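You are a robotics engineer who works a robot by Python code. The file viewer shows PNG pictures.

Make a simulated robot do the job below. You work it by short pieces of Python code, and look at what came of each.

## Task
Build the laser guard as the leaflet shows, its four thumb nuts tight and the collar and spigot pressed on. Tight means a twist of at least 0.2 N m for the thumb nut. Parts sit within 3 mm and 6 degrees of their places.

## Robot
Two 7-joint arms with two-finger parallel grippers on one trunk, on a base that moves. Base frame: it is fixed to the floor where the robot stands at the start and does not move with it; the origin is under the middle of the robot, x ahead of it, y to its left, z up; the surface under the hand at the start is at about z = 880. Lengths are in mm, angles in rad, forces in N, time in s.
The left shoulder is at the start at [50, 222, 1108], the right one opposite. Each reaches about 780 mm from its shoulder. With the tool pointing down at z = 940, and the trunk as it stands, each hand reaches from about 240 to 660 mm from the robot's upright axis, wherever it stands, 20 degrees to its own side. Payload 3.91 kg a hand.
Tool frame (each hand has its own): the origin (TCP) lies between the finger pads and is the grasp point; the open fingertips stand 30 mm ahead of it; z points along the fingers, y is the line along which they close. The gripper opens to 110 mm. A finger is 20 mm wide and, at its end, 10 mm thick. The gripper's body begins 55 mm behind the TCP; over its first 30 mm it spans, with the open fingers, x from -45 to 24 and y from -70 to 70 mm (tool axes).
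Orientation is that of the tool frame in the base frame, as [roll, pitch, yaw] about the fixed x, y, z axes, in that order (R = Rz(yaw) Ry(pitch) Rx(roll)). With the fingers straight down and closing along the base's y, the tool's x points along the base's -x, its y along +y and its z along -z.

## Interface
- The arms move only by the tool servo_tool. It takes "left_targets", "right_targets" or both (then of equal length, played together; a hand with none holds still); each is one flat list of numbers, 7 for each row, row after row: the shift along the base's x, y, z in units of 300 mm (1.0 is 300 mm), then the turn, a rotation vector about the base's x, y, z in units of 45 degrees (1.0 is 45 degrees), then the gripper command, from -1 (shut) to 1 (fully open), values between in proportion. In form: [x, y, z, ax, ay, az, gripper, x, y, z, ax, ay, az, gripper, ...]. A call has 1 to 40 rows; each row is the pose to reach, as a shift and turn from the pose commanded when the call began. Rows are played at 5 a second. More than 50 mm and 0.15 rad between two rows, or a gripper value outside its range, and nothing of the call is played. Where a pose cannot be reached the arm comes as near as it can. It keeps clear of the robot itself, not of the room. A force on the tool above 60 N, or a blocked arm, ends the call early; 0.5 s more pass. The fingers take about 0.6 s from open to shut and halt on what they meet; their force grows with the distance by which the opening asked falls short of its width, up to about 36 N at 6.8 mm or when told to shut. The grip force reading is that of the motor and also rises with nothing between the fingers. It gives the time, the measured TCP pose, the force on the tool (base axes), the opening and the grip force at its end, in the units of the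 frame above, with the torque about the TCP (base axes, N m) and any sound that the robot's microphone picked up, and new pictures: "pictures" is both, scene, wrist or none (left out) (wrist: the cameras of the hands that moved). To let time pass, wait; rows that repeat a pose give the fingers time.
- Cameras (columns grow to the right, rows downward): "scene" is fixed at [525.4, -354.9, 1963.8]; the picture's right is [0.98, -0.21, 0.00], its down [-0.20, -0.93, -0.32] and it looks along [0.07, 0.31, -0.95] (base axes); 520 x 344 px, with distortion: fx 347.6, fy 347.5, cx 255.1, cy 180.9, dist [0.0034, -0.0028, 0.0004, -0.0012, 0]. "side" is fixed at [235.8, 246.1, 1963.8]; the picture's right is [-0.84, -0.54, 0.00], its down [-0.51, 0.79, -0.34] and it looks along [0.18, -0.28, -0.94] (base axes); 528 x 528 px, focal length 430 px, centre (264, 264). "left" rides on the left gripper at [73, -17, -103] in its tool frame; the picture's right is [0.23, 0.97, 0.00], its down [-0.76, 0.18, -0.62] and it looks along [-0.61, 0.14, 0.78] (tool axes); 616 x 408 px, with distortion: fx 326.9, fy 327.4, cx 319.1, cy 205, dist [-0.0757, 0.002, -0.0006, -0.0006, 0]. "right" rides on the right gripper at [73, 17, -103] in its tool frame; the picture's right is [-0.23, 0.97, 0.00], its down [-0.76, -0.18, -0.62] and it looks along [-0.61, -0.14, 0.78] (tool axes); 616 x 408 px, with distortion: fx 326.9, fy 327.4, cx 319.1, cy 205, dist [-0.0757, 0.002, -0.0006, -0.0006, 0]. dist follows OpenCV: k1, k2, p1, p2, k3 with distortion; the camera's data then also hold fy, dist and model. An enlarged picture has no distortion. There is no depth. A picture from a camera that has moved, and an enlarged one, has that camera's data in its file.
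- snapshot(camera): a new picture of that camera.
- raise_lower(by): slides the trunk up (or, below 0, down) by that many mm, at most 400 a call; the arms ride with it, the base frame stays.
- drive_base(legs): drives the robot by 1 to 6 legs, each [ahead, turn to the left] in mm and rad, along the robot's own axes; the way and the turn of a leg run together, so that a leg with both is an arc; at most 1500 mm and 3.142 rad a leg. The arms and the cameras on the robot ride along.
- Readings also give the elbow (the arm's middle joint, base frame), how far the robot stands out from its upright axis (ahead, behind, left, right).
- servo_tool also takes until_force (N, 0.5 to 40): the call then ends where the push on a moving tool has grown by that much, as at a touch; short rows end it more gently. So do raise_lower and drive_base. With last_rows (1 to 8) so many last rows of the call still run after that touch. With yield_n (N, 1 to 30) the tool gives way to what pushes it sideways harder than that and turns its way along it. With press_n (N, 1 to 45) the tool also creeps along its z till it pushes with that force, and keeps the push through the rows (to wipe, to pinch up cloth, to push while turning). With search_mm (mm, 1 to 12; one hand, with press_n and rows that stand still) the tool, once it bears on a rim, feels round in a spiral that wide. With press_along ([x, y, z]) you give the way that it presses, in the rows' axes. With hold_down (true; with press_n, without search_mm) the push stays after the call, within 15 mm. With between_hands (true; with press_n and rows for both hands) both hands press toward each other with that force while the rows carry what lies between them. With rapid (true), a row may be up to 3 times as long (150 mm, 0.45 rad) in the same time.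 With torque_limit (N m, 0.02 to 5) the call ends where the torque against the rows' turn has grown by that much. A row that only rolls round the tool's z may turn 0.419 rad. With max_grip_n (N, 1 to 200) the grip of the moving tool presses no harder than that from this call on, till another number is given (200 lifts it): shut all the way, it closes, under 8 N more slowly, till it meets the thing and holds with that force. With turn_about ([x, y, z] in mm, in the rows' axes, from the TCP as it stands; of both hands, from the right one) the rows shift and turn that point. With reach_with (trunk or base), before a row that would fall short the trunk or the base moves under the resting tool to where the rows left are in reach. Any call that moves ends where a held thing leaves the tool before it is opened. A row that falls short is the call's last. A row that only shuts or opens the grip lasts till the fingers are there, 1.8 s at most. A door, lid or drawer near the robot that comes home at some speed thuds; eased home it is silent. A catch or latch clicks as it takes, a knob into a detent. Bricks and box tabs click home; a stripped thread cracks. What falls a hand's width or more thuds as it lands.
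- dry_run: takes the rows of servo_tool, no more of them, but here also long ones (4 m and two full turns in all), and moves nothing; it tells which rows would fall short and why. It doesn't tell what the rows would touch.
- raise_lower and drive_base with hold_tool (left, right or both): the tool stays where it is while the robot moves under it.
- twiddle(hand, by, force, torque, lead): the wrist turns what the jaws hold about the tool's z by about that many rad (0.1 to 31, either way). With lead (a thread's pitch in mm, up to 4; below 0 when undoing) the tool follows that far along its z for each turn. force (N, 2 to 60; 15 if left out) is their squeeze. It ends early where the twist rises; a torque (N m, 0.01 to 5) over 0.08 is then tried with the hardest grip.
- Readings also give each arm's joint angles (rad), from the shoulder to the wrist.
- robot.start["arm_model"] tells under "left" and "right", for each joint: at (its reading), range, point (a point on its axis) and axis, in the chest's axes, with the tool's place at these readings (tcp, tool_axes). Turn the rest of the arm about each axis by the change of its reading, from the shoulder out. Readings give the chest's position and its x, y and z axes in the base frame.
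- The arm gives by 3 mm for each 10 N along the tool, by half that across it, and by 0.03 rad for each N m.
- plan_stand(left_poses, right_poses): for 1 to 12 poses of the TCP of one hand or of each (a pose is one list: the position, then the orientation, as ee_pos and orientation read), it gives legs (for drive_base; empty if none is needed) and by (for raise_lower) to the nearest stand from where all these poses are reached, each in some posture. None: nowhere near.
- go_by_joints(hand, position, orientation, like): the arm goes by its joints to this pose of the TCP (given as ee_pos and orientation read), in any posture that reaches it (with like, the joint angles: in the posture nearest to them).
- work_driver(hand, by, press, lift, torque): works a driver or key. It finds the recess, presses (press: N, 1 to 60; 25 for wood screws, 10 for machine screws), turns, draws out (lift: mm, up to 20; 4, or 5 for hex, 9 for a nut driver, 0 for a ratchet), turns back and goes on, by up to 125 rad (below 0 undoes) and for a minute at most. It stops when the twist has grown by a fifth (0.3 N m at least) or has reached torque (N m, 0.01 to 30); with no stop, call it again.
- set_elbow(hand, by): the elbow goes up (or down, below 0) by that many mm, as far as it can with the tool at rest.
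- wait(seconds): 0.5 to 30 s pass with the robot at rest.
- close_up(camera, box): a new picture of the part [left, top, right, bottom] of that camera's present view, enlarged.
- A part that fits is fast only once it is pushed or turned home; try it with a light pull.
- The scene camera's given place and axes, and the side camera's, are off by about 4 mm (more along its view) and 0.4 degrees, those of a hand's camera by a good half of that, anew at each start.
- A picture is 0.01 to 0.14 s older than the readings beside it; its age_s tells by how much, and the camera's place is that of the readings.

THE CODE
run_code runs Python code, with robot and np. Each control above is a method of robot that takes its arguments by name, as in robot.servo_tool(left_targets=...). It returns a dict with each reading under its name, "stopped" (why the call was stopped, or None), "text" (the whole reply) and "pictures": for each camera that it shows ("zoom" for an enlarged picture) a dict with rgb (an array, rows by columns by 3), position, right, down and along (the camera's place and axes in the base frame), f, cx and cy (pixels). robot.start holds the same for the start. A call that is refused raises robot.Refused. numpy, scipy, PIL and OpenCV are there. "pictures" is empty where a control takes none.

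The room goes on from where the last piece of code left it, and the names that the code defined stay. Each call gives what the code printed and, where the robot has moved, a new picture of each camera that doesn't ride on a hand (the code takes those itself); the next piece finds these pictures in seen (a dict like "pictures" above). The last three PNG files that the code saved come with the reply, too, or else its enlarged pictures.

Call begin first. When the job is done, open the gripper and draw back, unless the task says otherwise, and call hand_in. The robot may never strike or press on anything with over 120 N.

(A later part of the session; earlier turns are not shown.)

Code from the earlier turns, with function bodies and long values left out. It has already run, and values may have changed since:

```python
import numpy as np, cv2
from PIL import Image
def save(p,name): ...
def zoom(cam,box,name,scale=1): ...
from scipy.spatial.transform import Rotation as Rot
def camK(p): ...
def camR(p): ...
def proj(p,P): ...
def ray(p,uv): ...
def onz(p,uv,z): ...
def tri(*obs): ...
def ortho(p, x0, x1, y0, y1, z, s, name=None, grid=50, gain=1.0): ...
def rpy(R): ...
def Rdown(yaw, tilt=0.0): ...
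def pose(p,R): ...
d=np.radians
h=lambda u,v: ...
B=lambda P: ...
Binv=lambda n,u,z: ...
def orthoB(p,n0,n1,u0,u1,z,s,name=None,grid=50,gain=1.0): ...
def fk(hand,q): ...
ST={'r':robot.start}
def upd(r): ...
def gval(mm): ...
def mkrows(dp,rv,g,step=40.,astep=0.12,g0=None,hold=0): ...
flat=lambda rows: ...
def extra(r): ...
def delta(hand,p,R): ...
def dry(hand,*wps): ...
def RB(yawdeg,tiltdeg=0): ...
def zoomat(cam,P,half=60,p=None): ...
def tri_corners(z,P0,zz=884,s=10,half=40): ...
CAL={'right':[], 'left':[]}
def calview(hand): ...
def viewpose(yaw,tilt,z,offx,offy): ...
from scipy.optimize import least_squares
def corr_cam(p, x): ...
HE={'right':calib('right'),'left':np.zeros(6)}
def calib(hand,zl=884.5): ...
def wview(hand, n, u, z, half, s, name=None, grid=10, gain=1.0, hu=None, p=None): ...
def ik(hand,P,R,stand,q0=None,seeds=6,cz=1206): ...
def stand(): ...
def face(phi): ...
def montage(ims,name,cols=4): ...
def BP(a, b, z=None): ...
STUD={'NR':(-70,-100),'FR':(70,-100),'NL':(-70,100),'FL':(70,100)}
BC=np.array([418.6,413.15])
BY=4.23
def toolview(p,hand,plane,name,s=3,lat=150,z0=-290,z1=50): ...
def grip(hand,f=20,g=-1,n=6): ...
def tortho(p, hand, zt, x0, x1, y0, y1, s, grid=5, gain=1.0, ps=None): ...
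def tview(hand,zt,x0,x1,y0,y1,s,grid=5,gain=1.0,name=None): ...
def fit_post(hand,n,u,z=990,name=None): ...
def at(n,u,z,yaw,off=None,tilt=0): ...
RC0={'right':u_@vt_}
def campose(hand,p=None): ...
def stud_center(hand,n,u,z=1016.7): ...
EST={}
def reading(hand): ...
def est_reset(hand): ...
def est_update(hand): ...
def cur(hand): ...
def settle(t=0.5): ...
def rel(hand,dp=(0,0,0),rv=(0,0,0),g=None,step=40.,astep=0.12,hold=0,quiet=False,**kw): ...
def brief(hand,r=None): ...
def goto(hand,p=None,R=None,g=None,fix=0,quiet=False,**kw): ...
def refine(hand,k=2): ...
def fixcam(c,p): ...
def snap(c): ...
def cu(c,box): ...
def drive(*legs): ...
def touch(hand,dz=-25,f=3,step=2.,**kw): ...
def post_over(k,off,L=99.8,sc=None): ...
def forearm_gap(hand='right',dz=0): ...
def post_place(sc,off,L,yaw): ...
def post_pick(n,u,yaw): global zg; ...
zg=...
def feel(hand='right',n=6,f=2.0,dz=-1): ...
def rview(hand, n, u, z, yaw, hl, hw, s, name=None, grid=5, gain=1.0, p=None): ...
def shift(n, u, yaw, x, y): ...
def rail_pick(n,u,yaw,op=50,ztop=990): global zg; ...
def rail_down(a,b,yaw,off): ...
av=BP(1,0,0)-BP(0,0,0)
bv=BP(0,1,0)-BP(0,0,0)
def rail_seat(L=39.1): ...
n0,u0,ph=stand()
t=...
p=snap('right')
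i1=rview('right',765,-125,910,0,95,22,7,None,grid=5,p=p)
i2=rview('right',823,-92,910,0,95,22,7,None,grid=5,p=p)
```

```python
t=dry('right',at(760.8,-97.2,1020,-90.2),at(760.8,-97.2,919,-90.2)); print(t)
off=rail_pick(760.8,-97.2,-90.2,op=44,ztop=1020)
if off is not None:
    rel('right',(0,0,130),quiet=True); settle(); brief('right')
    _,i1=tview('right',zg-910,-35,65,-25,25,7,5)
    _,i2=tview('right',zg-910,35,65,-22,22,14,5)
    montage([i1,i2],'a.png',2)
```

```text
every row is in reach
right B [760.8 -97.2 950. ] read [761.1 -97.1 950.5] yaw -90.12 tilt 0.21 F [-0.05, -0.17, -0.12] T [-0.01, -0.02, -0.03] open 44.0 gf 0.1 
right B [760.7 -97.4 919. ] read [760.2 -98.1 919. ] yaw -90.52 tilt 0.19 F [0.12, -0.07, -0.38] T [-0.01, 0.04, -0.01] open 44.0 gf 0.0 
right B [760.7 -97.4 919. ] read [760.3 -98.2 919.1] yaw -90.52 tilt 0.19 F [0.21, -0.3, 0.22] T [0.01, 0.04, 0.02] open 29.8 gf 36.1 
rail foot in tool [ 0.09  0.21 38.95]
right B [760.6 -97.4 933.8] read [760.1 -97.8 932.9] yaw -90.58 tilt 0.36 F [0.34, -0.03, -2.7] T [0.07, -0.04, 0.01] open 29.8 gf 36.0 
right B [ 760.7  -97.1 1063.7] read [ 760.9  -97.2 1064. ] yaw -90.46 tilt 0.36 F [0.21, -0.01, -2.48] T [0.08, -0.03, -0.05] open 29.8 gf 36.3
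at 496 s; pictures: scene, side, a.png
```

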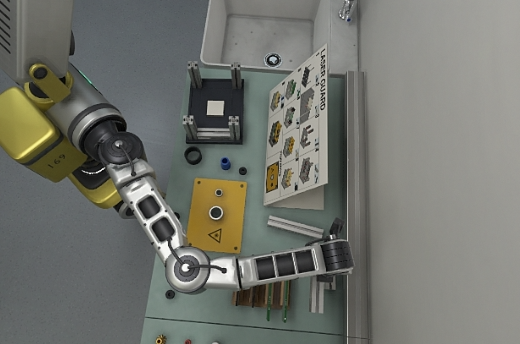

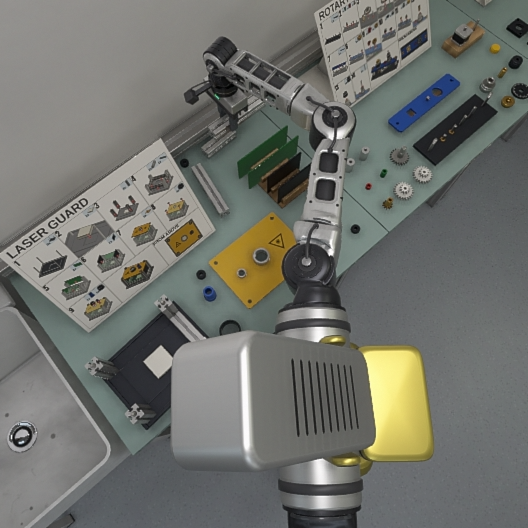

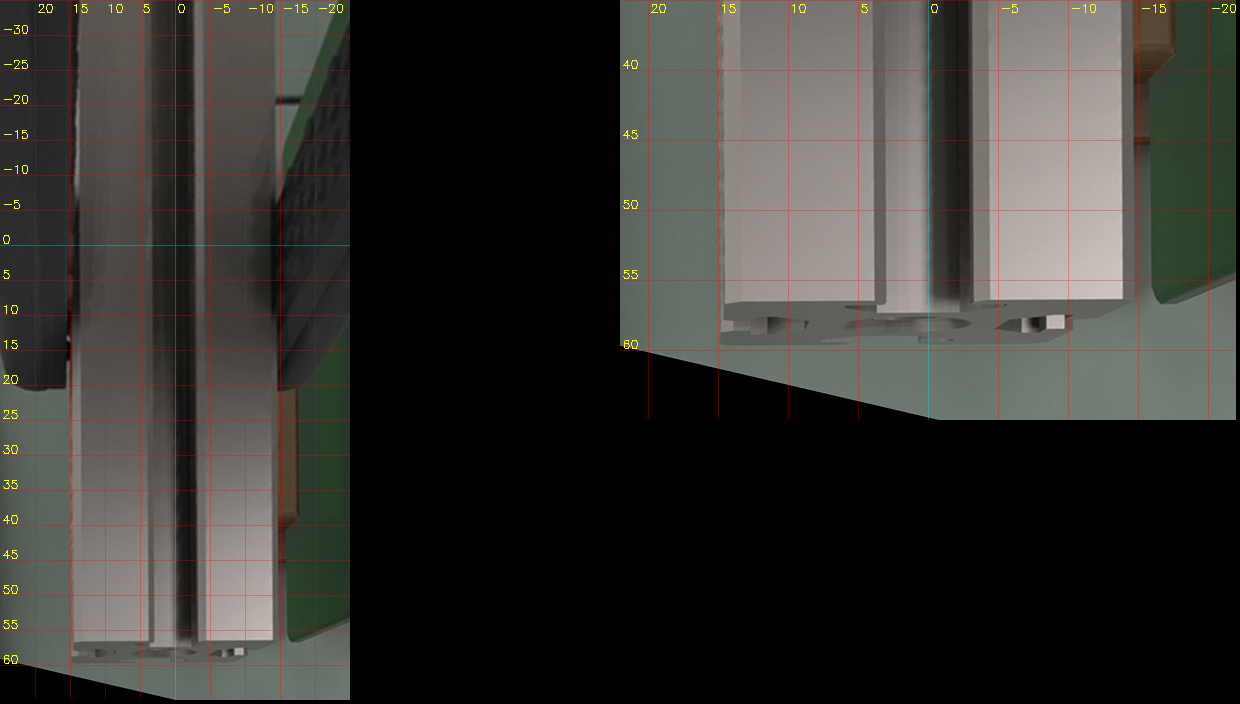

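```python
yaw=BY-90
t=dry('right',(Binv(620,-60,1130),RB(-90)),(Binv(500,150,1130),RB(-90)),(BP(70,26,1110),RB(yaw)),(BP(70,29,930),RB(yaw))); print(t)
goto('right',Binv(600,-70,1130),RB(-90),quiet=True); goto('right',Binv(500,150,1130),RB(-90),quiet=True)
goto('right',BP(70,24,1100),RB(yaw),quiet=True,fix=1); goto('right',BP(70,24,1050),RB(yaw),step=10,fix=1); refine('right',1); brief('right')
def endview(name='a.png'):
    P,R=cur('right')
    _,i1=tview('right',zg-880,40,68,-22,22,14,5)
    _,i2=tview('right',P[2]-1003.2,40,68,-22,22,14,5)
    montage([i1,i2],name,2)
endview()
```

```text
every row is in reach
right B [ 487.2  441.8 1050.1] read [ 488.2  440.9 1050.3] yaw -85.82 tilt 0.32 F [0.1, -0.11, -2.7] T [0.07, -0.07, 0.0] open 29.8 gf 36.4 
right B [ 487.4  441.9 1050.3] read [ 488.3  441.5 1051.5] yaw -85.76 tilt 0.32 F [0.03, 0.03, -2.37] T [0.08, 0.0, 0.0] open 29.8 gf 36.0
at 510 s; pictures: scene, side, a.png
```

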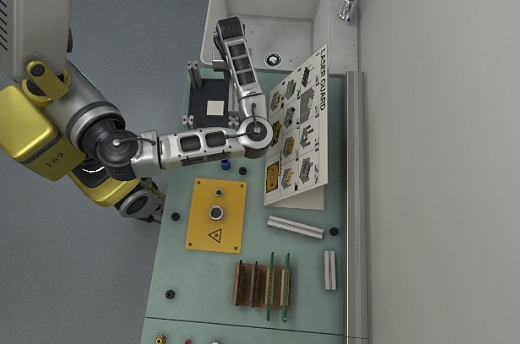

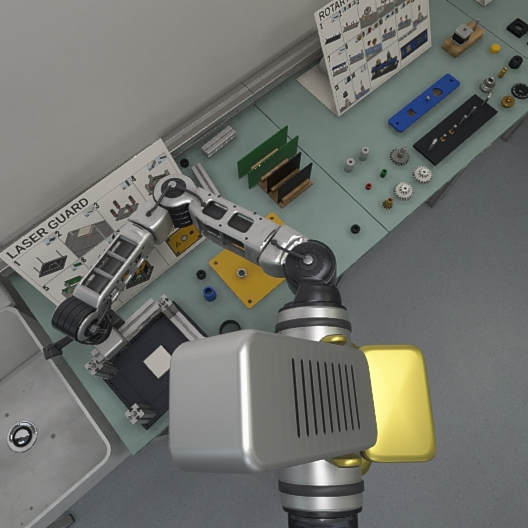

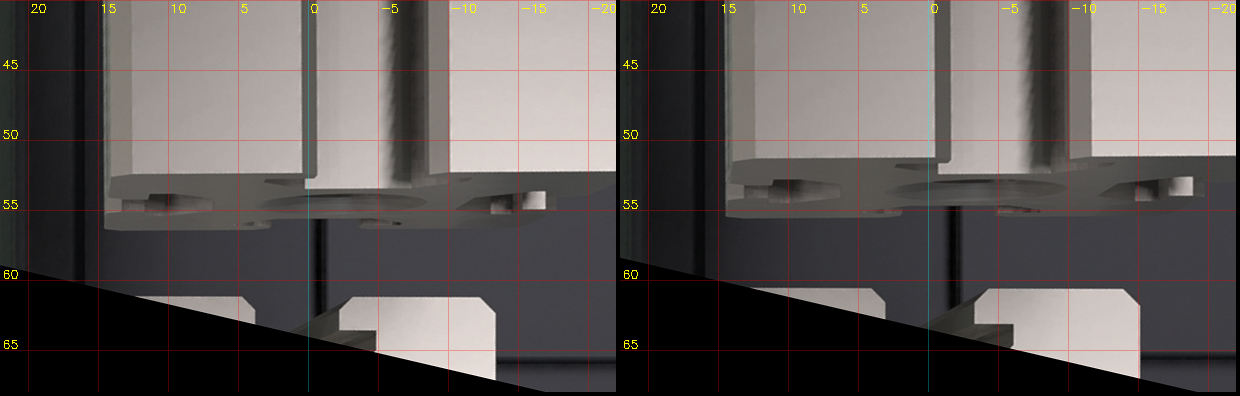

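```python
rel('right',bv*3.2,quiet=True); settle()
r=rel('right',(0,0,-16),step=1.5,until_force=2.5,quiet=True); settle(); brief('right')
endview()
if not r['bad']:
    ok=rail_seat(zg-880)
    if ok:
        rel('right',g=gval(44),hold=3,quiet=True); rel('right',(0,0,30),step=10,quiet=True); rel('right',(0,0,150),quiet=True); settle()
save(snap('right'),'b.png')
```

```text
>> stopped in row 9 (right hand): the force on the tool changed by as much as was asked; the commanded pose now lies on the row's line, as far along as the tool got
right B [ 486.5  444.8 1043.4] read [ 487.3  444.1 1043.5] yaw -85.88 tilt 0.32 F [-0.02, -0.17, -2.59] T [0.04, 0.0, 0.0] open 29.8 gf 36.1
at 514 s; pictures: scene, side, a.png, b.png
```

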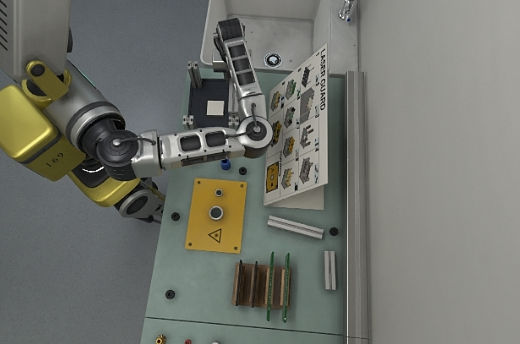

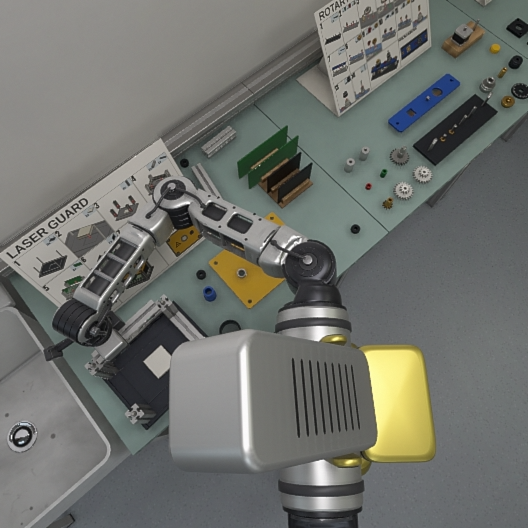

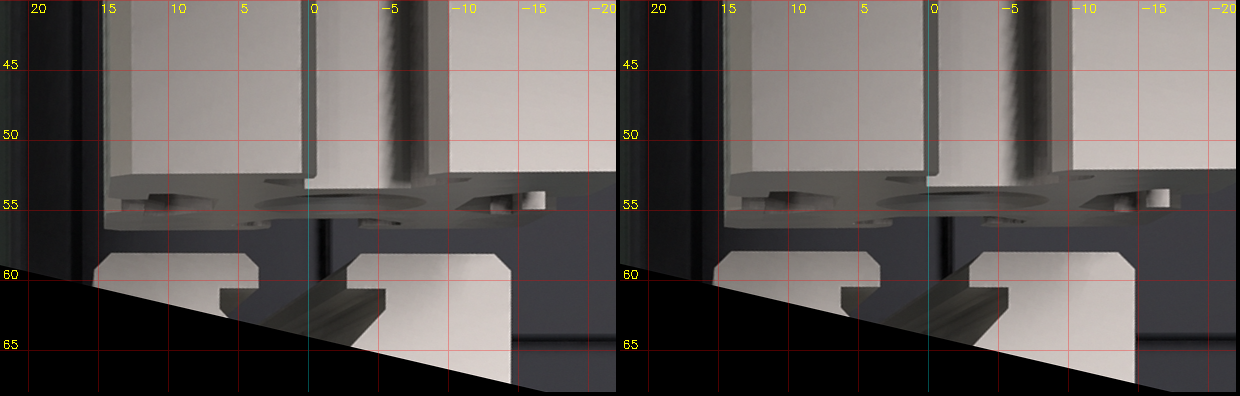

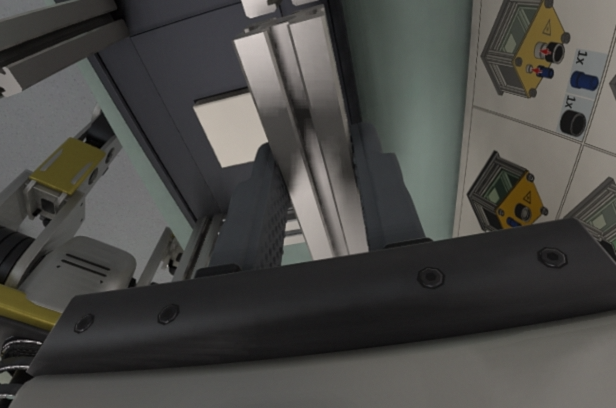

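```python
rel('right',bv*0.9+[0,0,1.5],quiet=True,hold=1); settle()
endview('c.png')
r=rel('right',(0,0,-12),step=1.2,until_force=2.5,quiet=True); settle(); brief('right')
endview()
if not r['bad']:
    ok=rail_seat(zg-880)
    if ok:
        rel('right',g=gval(44),hold=3,quiet=True); rel('right',(0,0,30),step=10,quiet=True); rel('right',(0,0,150),quiet=True); settle()
save(snap('right'),'b.png')
```

```text
right B [ 487.   445.9 1033.2] read [ 488.5  445.3 1032.8] yaw -85.88 tilt 0.32 F [0.41, 0.47, -2.27] T [0.11, -0.03, 0.02] open 29.8 gf 35.9 
right B [487.3 445.7 942.2] read [488.6 445.2 942.7] yaw -85.76 tilt 0.32 F [-0.06, -0.25, -2.46] T [0.08, -0.02, 0.02] open 29.8 gf 36.0 
   >> stopped in row 9 (right hand): the force on the tool changed by as much as was asked; the commanded pose now lies on the row's line, as far along as the tool got
right B [486.7 446.1 936.1] read [487.5 445.3 935.8] yaw -85.82 tilt 0.32 F [-0.06, 0.5, -2.77] T [0.09, -0.05, -0.01] open 29.8 gf 35.9 
right B [486.7 446.1 932.1] read [487.3 445.4 933.4] yaw -85.99 tilt 0.15 F [1.25, 0.73, 2.32] T [0.14, -0.08, 0.01] open 29.8 gf 35.6 
foot 893.1132458749195
at 536 s; pictures: scene, side, c.png, a.png, b.png
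```

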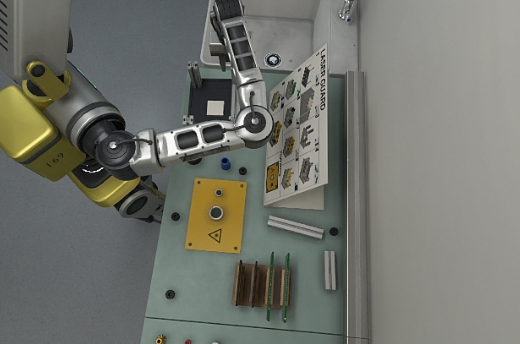

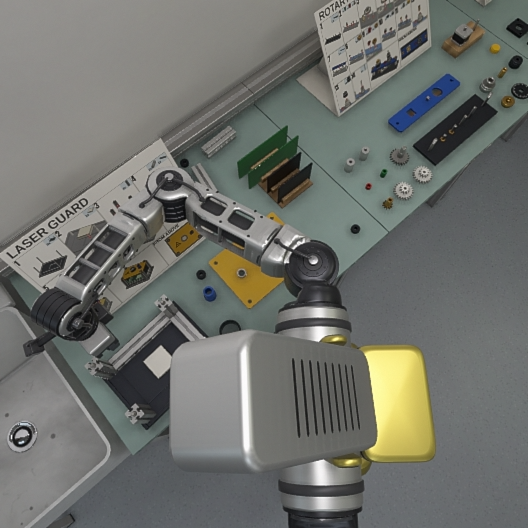

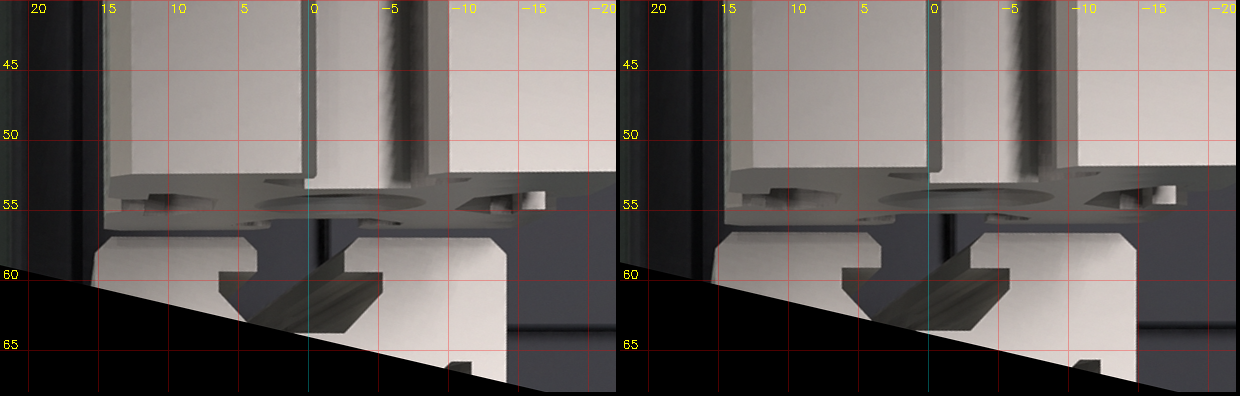

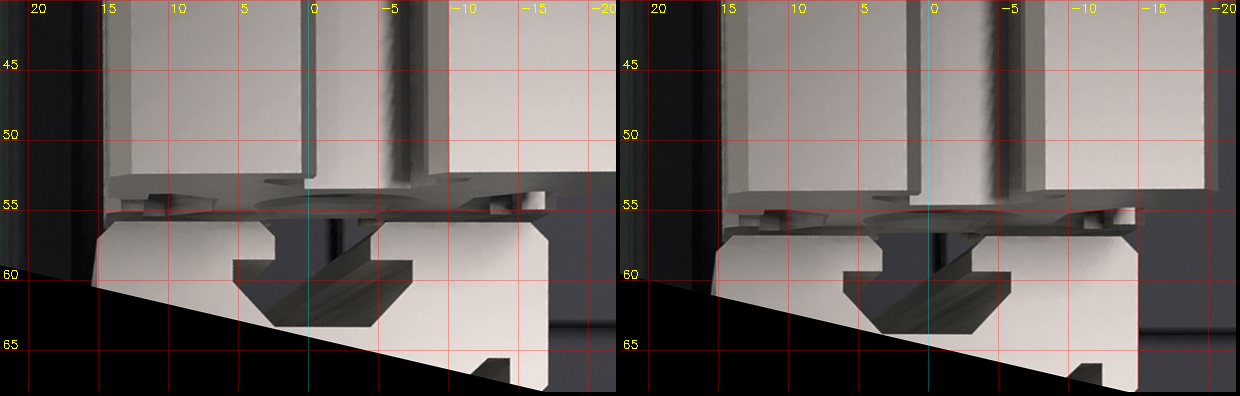

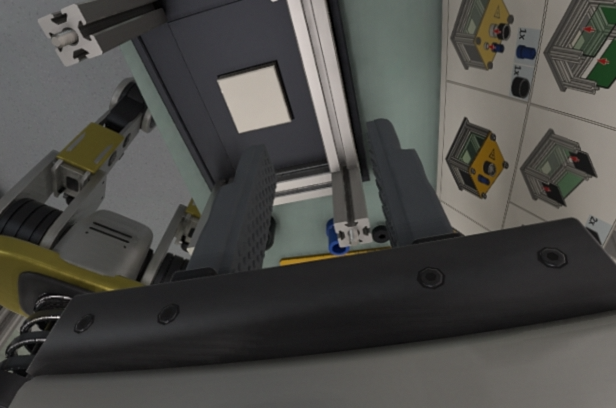

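```python
t=dry('right',(Binv(520,150,1140),RB(-87)),(Binv(620,-70,1130),RB(-87)),at(818.6,-93.1,1020,-87),at(818.6,-93.1,919,-87)); print(t)
if t.startswith('every'):
    goto('right',Binv(520,150,1140),RB(-87),quiet=True); goto('right',Binv(620,-70,1130),RB(-87),quiet=True)
    off=rail_pick(818.6,-93.1,-87,op=42,ztop=1020)
    if off is not None:
        rel('right',(0,0,100),quiet=True); settle(); brief('right')
        _,i2=tview('right',zg-880,40,68,-22,22,14,5)
        montage([i2,snap('right')['rgb']],'a.png',2)
```

```text
every row is in reach
right B [818.6 -93.1 950. ] read [819.4 -93.8 949.5] yaw -87.14 tilt 0.36 F [-0.42, -0.23, -0.03] T [0.03, 0.0, 0.0] open 41.7 gf 0.2 
right B [818.7 -93.  919. ] read [818.8 -92.1 919.3] yaw -87.31 tilt 0.15 F [0.23, -0.07, -0.05] T [0.01, 0.02, -0.02] open 41.7 gf 0.1 
right B [818.7 -93.  919. ] read [818.9 -92.1 919.3] yaw -87.31 tilt 0.15 F [-0.34, -0.14, -0.1] T [-0.03, 0.06, -0.02] open 29.6 gf 35.8 
rail foot in tool [-3.000e-02 -1.500e-01  3.895e+01]
right B [818.9 -93.  933.9] read [821.  -93.8 934. ] yaw -87.31 tilt 0.15 F [0.23, -0.09, -2.17] T [0.0, 0.0, 0.03] open 29.6 gf 35.7 
right B [ 819.1  -93.1 1034. ] read [ 819.7  -93.2 1033.5] yaw -87.31 tilt 0.15 F [0.13, 0.42, -1.35] T [0.02, 0.0, 0.0] open 29.4 gf 36.4
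at 563 s; pictures: scene, side, a.png
```

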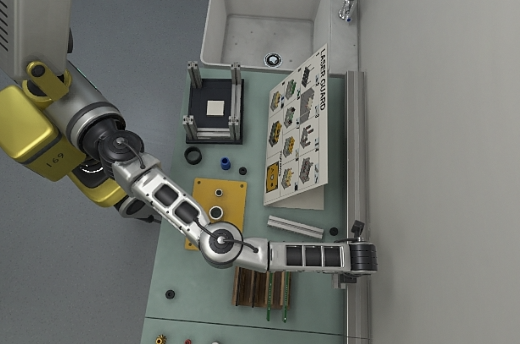

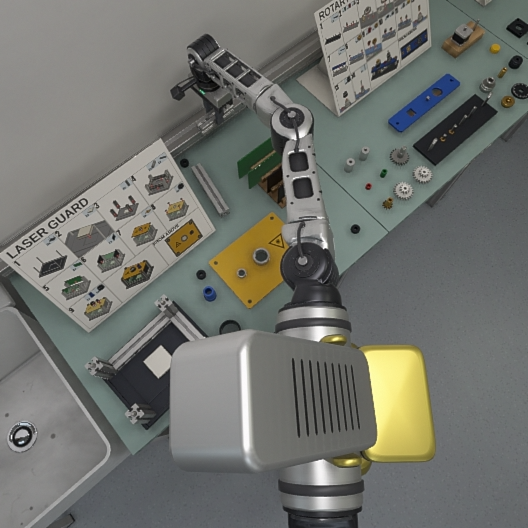

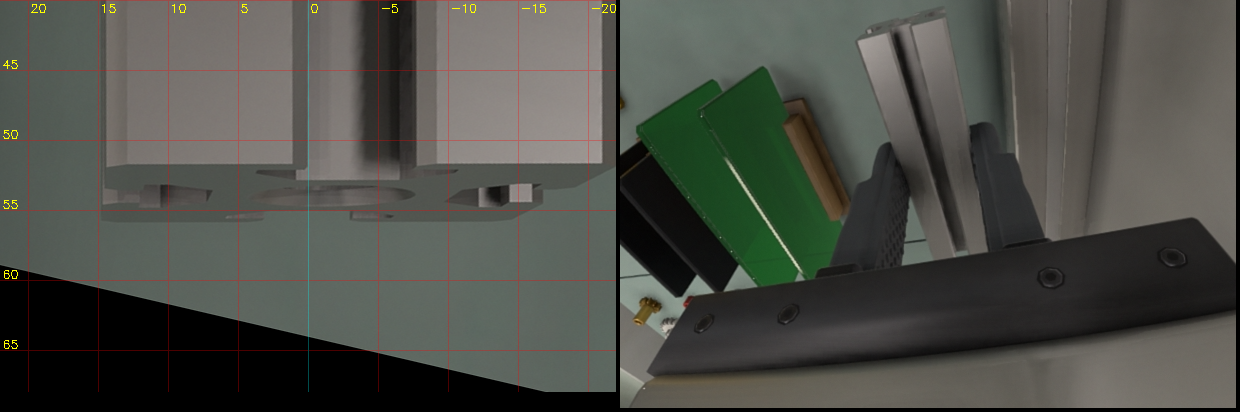

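```python
t=dry('right',(Binv(620,-70,1130),RB(-87)),(Binv(500,150,1130),RB(-60)),(BP(4,100,1110),RB(BY)),(BP(1,100,930),RB(BY))); print(t)
if t.startswith('every'):
    goto('right',Binv(620,-70,1130),RB(-87),quiet=True); goto('right',Binv(500,150,1130),RB(-60),quiet=True)
    goto('right',BP(3,100,1100),RB(BY),quiet=True,fix=1); goto('right',BP(3,100,1047),RB(BY),step=10,fix=1)
    endview()
```

```text
every row is in reach
right B [ 414.2  513.1 1047. ] read [ 414.3  513.5 1046.2] yaw 4.02 tilt 0.61 F [-0.16, -0.14, -1.95] T [0.02, 0.0, -0.01] open 29.4 gf 36.5
at 574 s; pictures: scene, side, a.png
```

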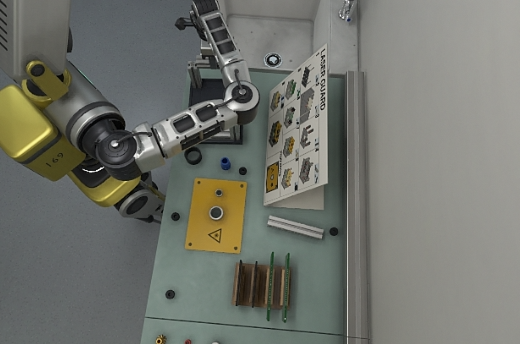

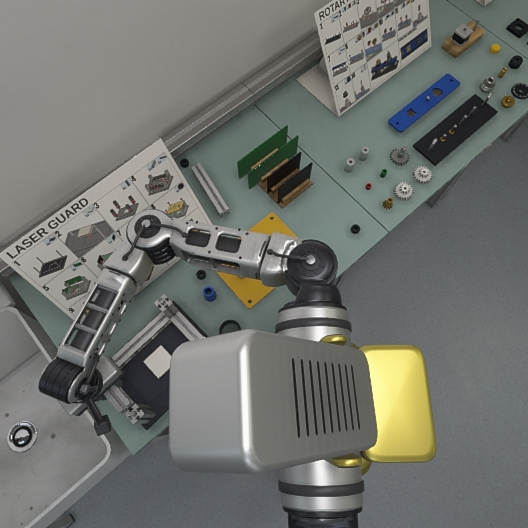

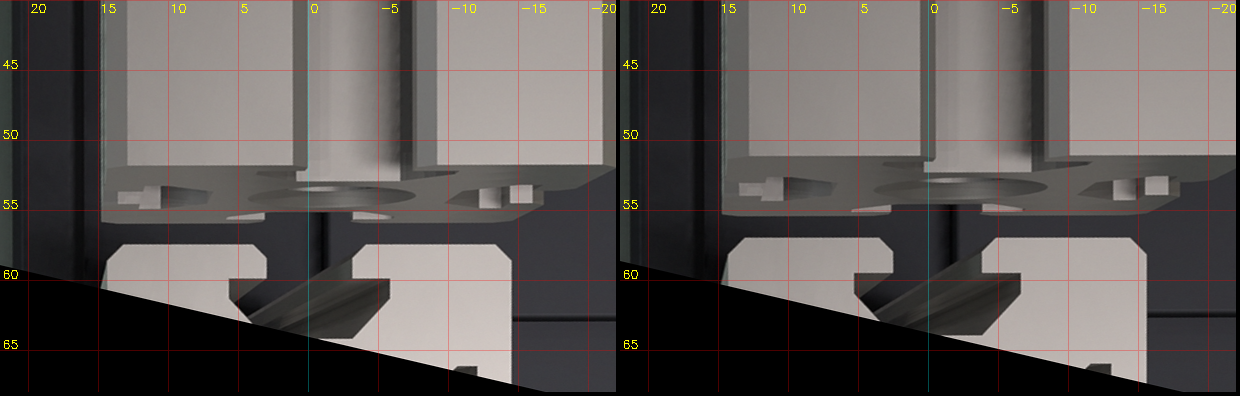

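```python
rel('right',-av*0.45-bv*0.6,quiet=True,hold=1); settle()
r=rel('right',(0,0,-13),step=1.2,until_force=2.5,quiet=True); settle(); brief('right')
endview()
if not r['bad']:
    ok=rail_seat(zg-880)
    if ok:
        rel('right',g=gval(44),hold=3,quiet=True); rel('right',(0,0,30),step=10,quiet=True); rel('right',(0,0,160),quiet=True); settle()
        t=dry('right',(Binv(520,150,1140),RB(-40)),(Binv(640,-10,1140),RB(-70)),(Binv(705,5,1100),RB(-98))); print(t)
```

```text
right B [ 413.7  512.5 1034.3] read [ 413.5  512.3 1035.1] yaw 4.02 tilt 0.61 F [-0.27, -0.53, -1.93] T [-0.02, 0.01, -0.02] open 29.4 gf 35.8 
right B [413.9 512.  941.8] read [414.6 510.1 941.5] yaw 4.02 tilt 0.61 F [-0.74, 0.79, -1.46] T [-0.02, -0.02, -0.03] open 29.4 gf 36.0 
   >> stopped in row 4 (right hand): the force on the tool changed by as much as was asked; the commanded pose now lies on the row's line, as far along as the tool got
right B [414.1 512.5 943.3] read [414.3 512.2 943.3] yaw 4.02 tilt 0.61 F [-0.24, -0.12, -1.55] T [0.03, -0.02, -0.04] open 29.4 gf 36.5 
right B [414.1 512.5 940.3] read [415.  511.8 941.2] yaw 3.96 tilt 0.33 F [-0.24, 0.34, 2.27] T [-0.1, -0.19, -0.04] open 29.4 gf 35.5 
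foot 901.358786194021
at 589 s; pictures: scene, side, a.png
```

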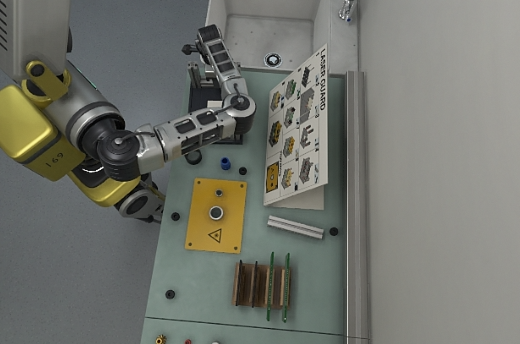

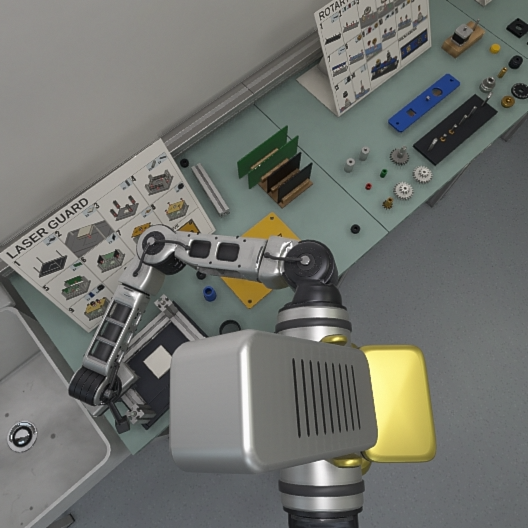

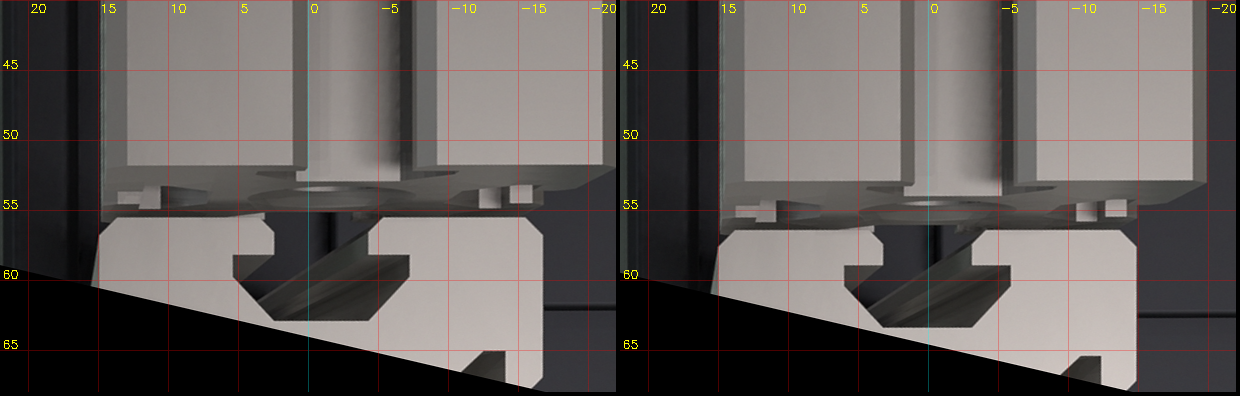

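```python
rel('right',(0,0,3),quiet=True,hold=1); settle(); brief('right')
save(snap('right'),'a.png')
zoom('side',[70,340,170,440],'b.png',1.5)
print(np.degrees(Rot.from_matrix(cur('right')[1]@RB(BY).T).as_rotvec()))
```

```text
right B [414.1 512.4 942.1] read [414.6 511.4 940.6] yaw 3.96 tilt 0.59 F [-0.2, 0.52, -1.95] T [0.05, 0.02, -0.01] open 29.4 gf 36.4 
[-0.26952582  0.52927679 -0.26751471]
at 590 s; pictures: scene, side, a.png, b.png
```

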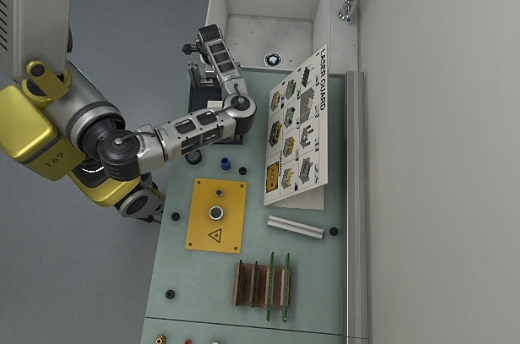

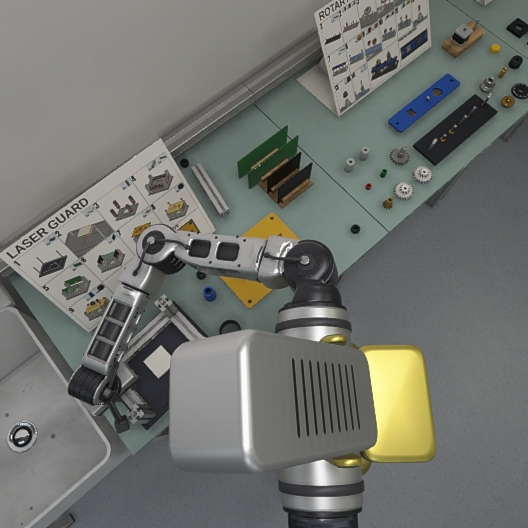

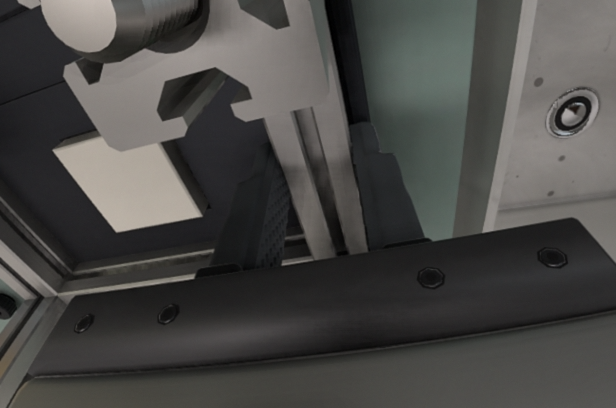

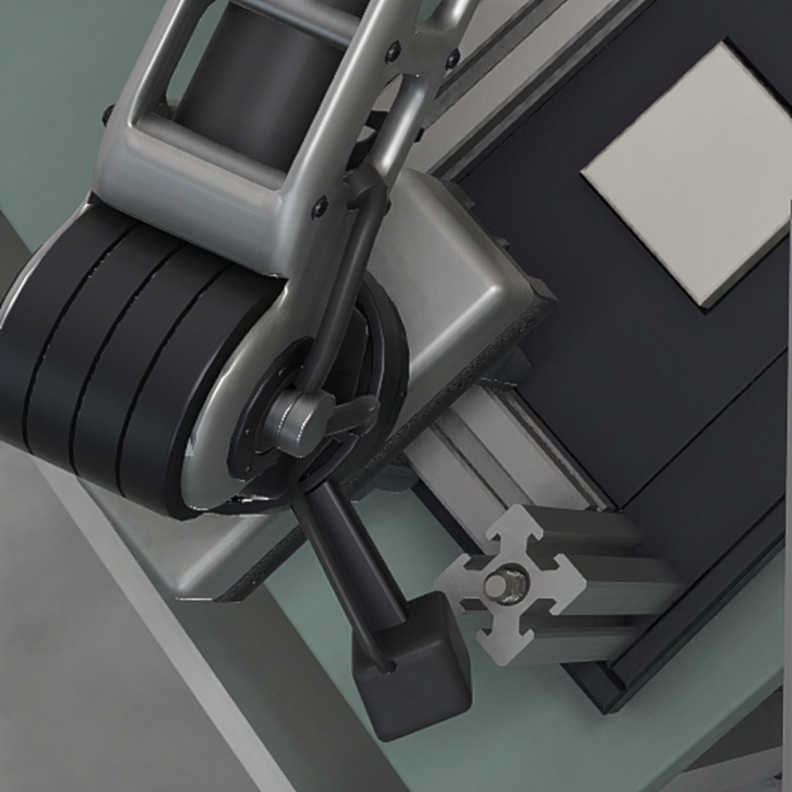

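```python
_,i1=tview('right',cur('right')[0][2]-900,0,45,-30,30,12,5,gain=2)
_,i2=tview('right',zg-910,0,45,-30,30,12,5,gain=1.5)
montage([i1,i2],'a.png',2)
```

```text
at 590 s; pictures: a.png
```

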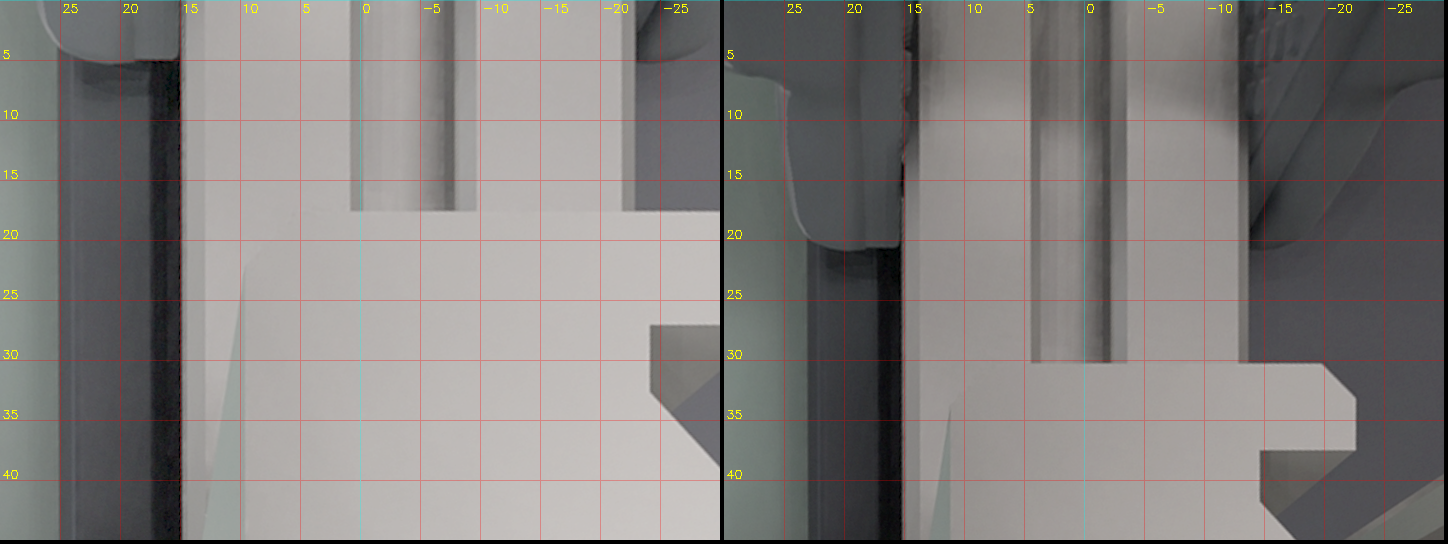

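```python
rv=Rot.from_matrix(RB(BY)@cur('right')[1].T).as_rotvec()
rel('right',bv*1.5+[0,0,1.0],rv,quiet=True,hold=1); settle(); brief('right')
r=touch('right',-14,f=4,step=1.2); feel()
_,i1=tview('right',cur('right')[0][2]-900,0,45,-30,30,12,5,gain=2)
_,i2=tview('right',cur('right')[0][2]-924,0,45,-30,30,12,5,gain=1.5)
montage([i1,i2],'a.png',2)
```

```text
right B [413.5 514.  943. ] read [413.4 514.1 943.1] yaw 4.59 tilt 0.19 F [-0.46, 0.03, -1.31] T [-0.04, 0.02, -0.02] open 29.4 gf 36.1 
   >> stopped in row 6 (right hand): the force on the tool changed by as much as was asked; the commanded pose now lies on the row's line, as far along as the tool got
right B [413.8 514.7 941.1] read [414.5 515.  941.9] yaw 4.59 tilt 0.19 F [0.27, 0.22, -1.47] T [-0.02, 0.02, 0.0] open 29.4 gf 36.6 
right B [413.8 514.7 935.1] read [414.5 513.5 936.9] yaw 4.42 tilt 0.07 F [0.39, -0.38, 2.73] T [-0.03, 0.06, -0.05] open 29.4 gf 35.7
at 601 s; pictures: scene, side, a.png
```

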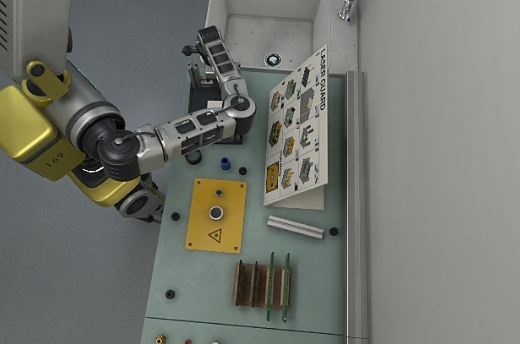

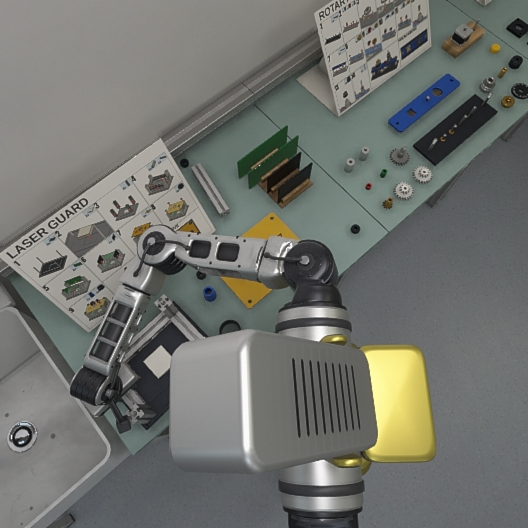

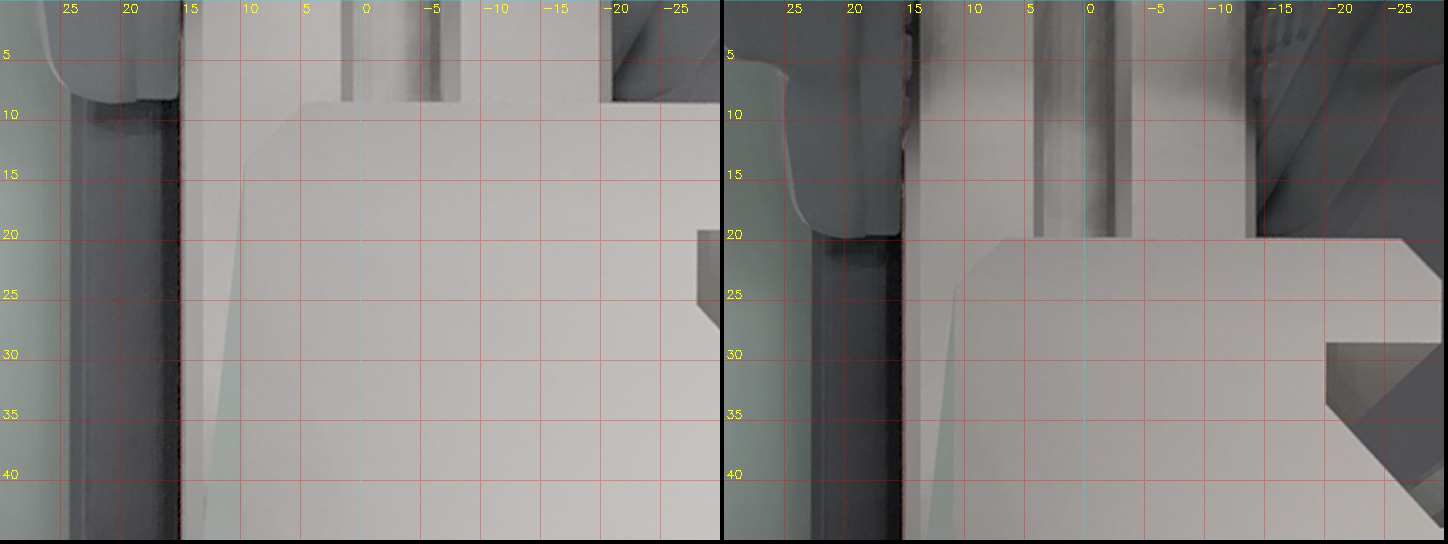

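```python
rel('right',g=gval(44),hold=3,quiet=True); rel('right',(0,0,30),step=10,quiet=True); rel('right',(0,0,130),quiet=True); settle()
goto('right',BP(0,10,1090),RB(BY+75),g=1); refine('right',1)
q=BP(0,100); i1=rview('right',q[0],q[1],924,BY+90,80,25,7,None,grid=5,gain=1.5)
Image.fromarray(i1).save('a.png')
t=dry('right',(Binv(520,200,1140),RB(-10)),(Binv(600,-10,1140),RB(-70)),(Binv(705,20,1180),RB(-98))); print(t)
if t.startswith('every'):
    goto('right',Binv(520,200,1140),RB(-10),quiet=True); goto('right',Binv(600,-10,1160),RB(-70),quiet=True); goto('right',Binv(690,40,1210),RB(-98))
    p=snap('right'); save(p,'b.png')
    rview('right',715,25,910,-99,100,30,6,'c.png',grid=5,p=p)
```

```text
right B [ 417.6  422.5 1090.6] read [ 417.8  420.8 1090.5] yaw 79.09 tilt 0.23 F [-0.3, -0.06, -0.06] T [-0.04, 0.0, 0.04] open 109.7 gf 0.0 
every row is in reach
right B [ 690.1   39.5 1210.1] read [ 690.3   38.9 1210. ] yaw -98.03 tilt 0.31 F [0.44, 0.1, 0.19] T [-0.01, 0.01, -0.01] open 109.7 gf 0.2
at 621 s; pictures: scene, side, a.png, b.png, c.png
```

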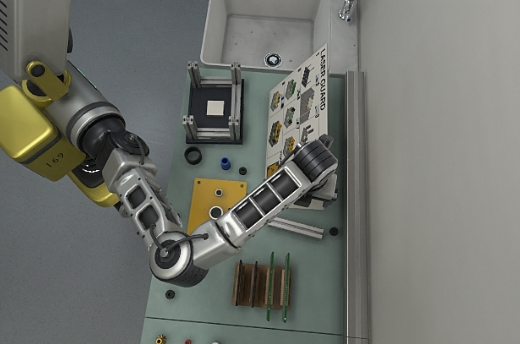

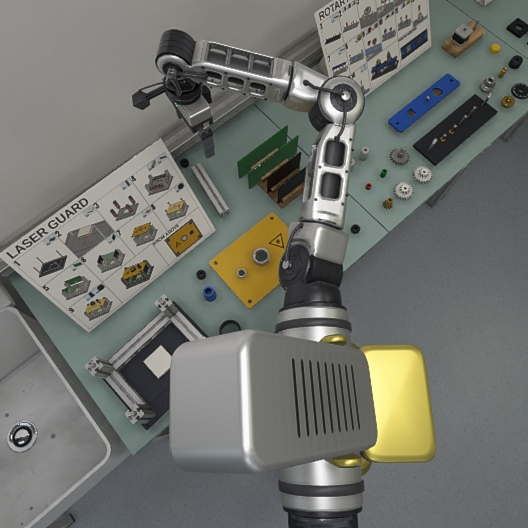

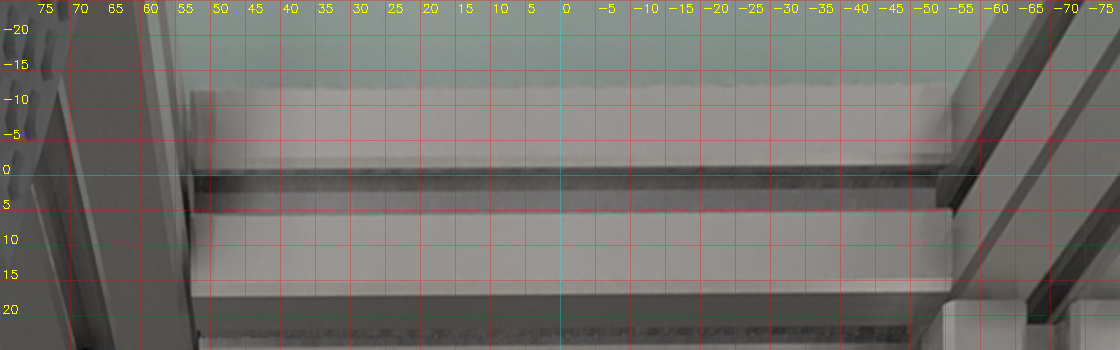

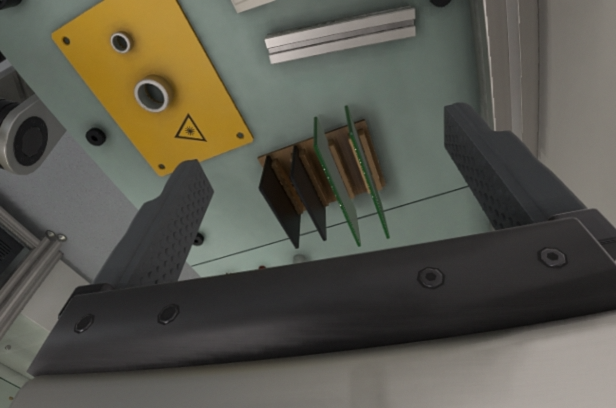

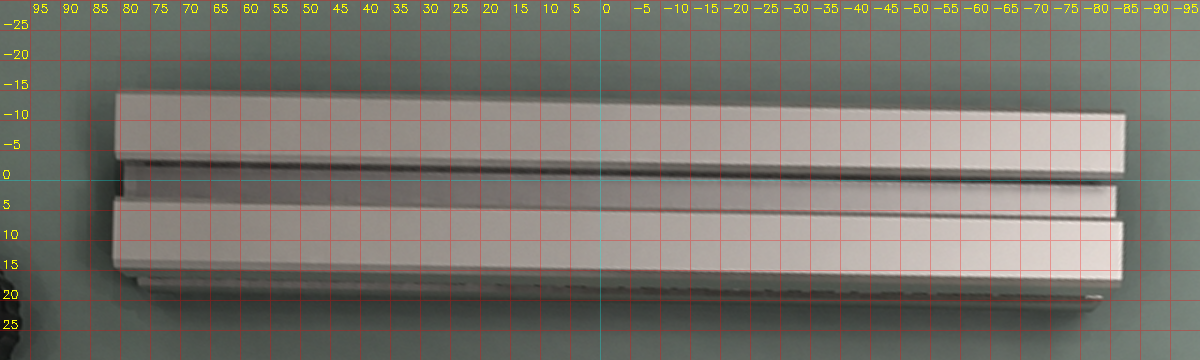

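```python
goto('right',Binv(580,0,1190),RB(-70),quiet=True); goto('right',Binv(500,250,1150),RB(-30),quiet=True)
OBS=[]
def calv(a,b,z,yaw,tilt=0):
    P,R=BP(a,b,z),RB(yaw,tilt)
    t=dry('right',(P,R))
    if not t.startswith('every'): print('skip',a,b,z,yaw); return
    goto('right',P,R,quiet=True); EST['right']['var']+=1.0; refine('right',3)
    p=snap('right'); Pt,Rt=cur('right'); got=[]
    for k,v in STUD.items():
        X=BP(*v,1016.7); u,vv=proj(p,X)[0]; loc=Rt.T@(X-Pt)
        if not(15<u<600 and 12<vv<215+(616-u)*0.11): continue
        if (170<u<230 and vv>140) or (435<u<560 and vv>90) or (u<230 and vv>180): continue
        q=BP(*v); sc,zz,im=stud_center('right',round(q[0]),round(q[1]))
        if np.linalg.norm(sc-q)>3.5: continue
        uv=proj(zz,Binv(sc[0],sc[1],1016.7))[0]
        OBS.append((len(VW),k,{kk:x for kk,x in zz.items() if kk!='rgb'},uv)); got.append((k,(sc-q).round(1).tolist()))
    VW.append((Pt,Rt)); print(a,b,z,yaw,got)
VW=[]
for v in [(70,-100,1060,0),(70,-100,1060,-90),(70,-100,1060,60),(70,100,1060,90),(70,100,1060,0),(70,100,1060,-90),(70,100,1060,-180),(40,0,1200,-180),(0,40,1200,-90),(-40,0,1200,0),(0,-40,1200,90),(-70,100,1060,90),(-70,100,1060,0),(-70,100,1060,-90)]:
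    calv(*v)
Image.new('RGB',(8,8)).save('a.png')
```

```text
70 -100 1060 0 [('FR', [0.8, 0.0])]
70 -100 1060 -90 [('FR', [1.3, 0.6])]
70 -100 1060 60 [('FR', [1.1, -0.6])]
70 100 1060 90 [('FL', [0.7, -0.9])]
70 100 1060 0 [('FL', [0.2, -0.4])]
70 100 1060 -90 [('FL', [0.8, 0.1])]
70 100 1060 -180 [('FL', [1.7, -0.1])]
40 0 1200 -180 [('NL', [1.4, -0.6]), ('FL', [1.2, -0.3])]
0 40 1200 -90 [('NR', [1.0, -0.2]), ('FR', [1.0, -0.2]), ('NL', [0.6, -0.3])]
-40 0 1200 0 [('NR', [0.9, -0.4]), ('FR', [0.7, -0.2])]
0 -40 1200 90 [('FR', [1.3, -0.5]), ('NL', [0.8, -0.5]), ('FL', [1.0, -0.3])]
-70 100 1060 90 [('NL', [0.6, -0.5])]
-70 100 1060 0 [('NL', [0.5, -0.2])]
-70 100 1060 -90 [('NL', [0.9, -0.2])]
at 760 s; pictures: scene, side, a.png
```

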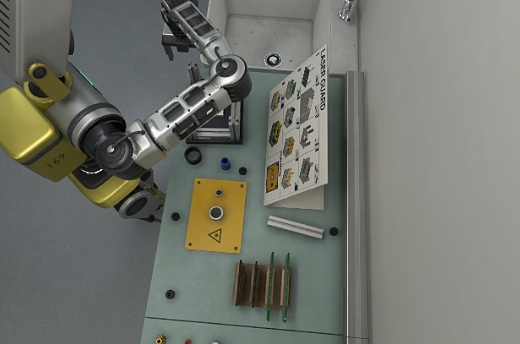

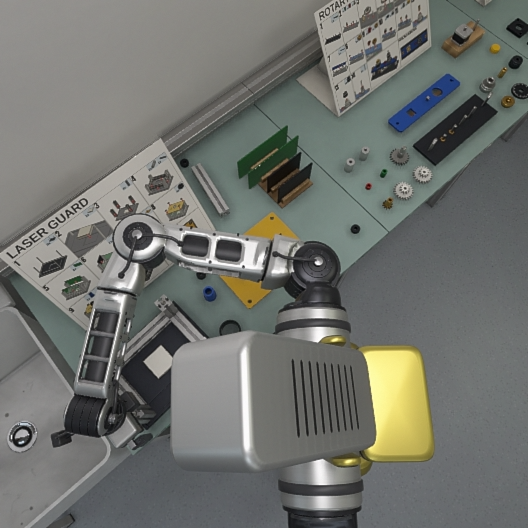

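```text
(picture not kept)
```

```python
def res(x):
    he=x[:6]; bc=x[6:8]; by=x[8]; sz=x[9]; TP=x[10:19].reshape(3,3); out=[]
    E=x[19:19+6*len(VW)].reshape(-1,6); E2=x[19+6*len(VW):].reshape(-1,6)
    c,s=np.cos(d(by)),np.sin(d(by))
    for i,k,zz,uv in OBS:
        a,b=STUD[k]; X=Binv(bc[0]+c*a-s*b,bc[1]+s*a+c*b,sz)
        q=corr_cam(zz,he+E[i]); out+=list((proj(q,X)[0]-uv)/1.0)
    out+=list((E[:,:3]/0.28).ravel())+list((E[:,3:]/0.0004).ravel())
    for i,(z,uvs,ps) in enumerate(CAL['right']):
        q=corr_cam(z,HE['right']+he+E2[i]); out+=list(((proj(q,TP)-uvs)/0.6).ravel())
    out+=list((E2[:,:3]/0.8).ravel())+list((E2[:,3:]/0.001).ravel())+list((TP[:,2]-884.5)/0.6)+list(he[:3]/3)+list(he[3:]/0.005)
    return np.array(out)
x0=np.r_[np.zeros(6),BC+[1,-.3],BY,1016.7,np.array([Binv(445.4,-17.3,884.6),Binv(486.7,-41.1,884.6),Binv(486.6,6.7,884.6)]).ravel(),np.zeros(6*len(VW)+6*len(CAL['right']))]
s=least_squares(res,x0,x_scale='jac'); x=s.x; sd=np.sqrt(np.diag(np.linalg.inv(s.jac.T@s.jac)))
print(x[:3].round(2),np.degrees(x[3:6]).round(3),x[6:10].round(2),'sd',sd[:3].round(2),np.degrees(sd[3:6]).round(3),sd[6:10].round(2),2*s.cost,len(s.fun)-len(x))
print('shift in tool axes',(RC0['right'].T@x[:3]).round(2))
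```

```text
[ 0.2  -0.12  0.74] [-0.008  0.027  0.033] [ 419.63  412.83    4.35 1015.92] sd [0.18 0.39 0.46] [0.042 0.045 0.047] [0.09 0.09 0.05 0.57] 71.4306077483083 174
shift in tool axes [-0.41  0.11  0.66]
at 760 s; pictures: none, as the robot has not moved
```

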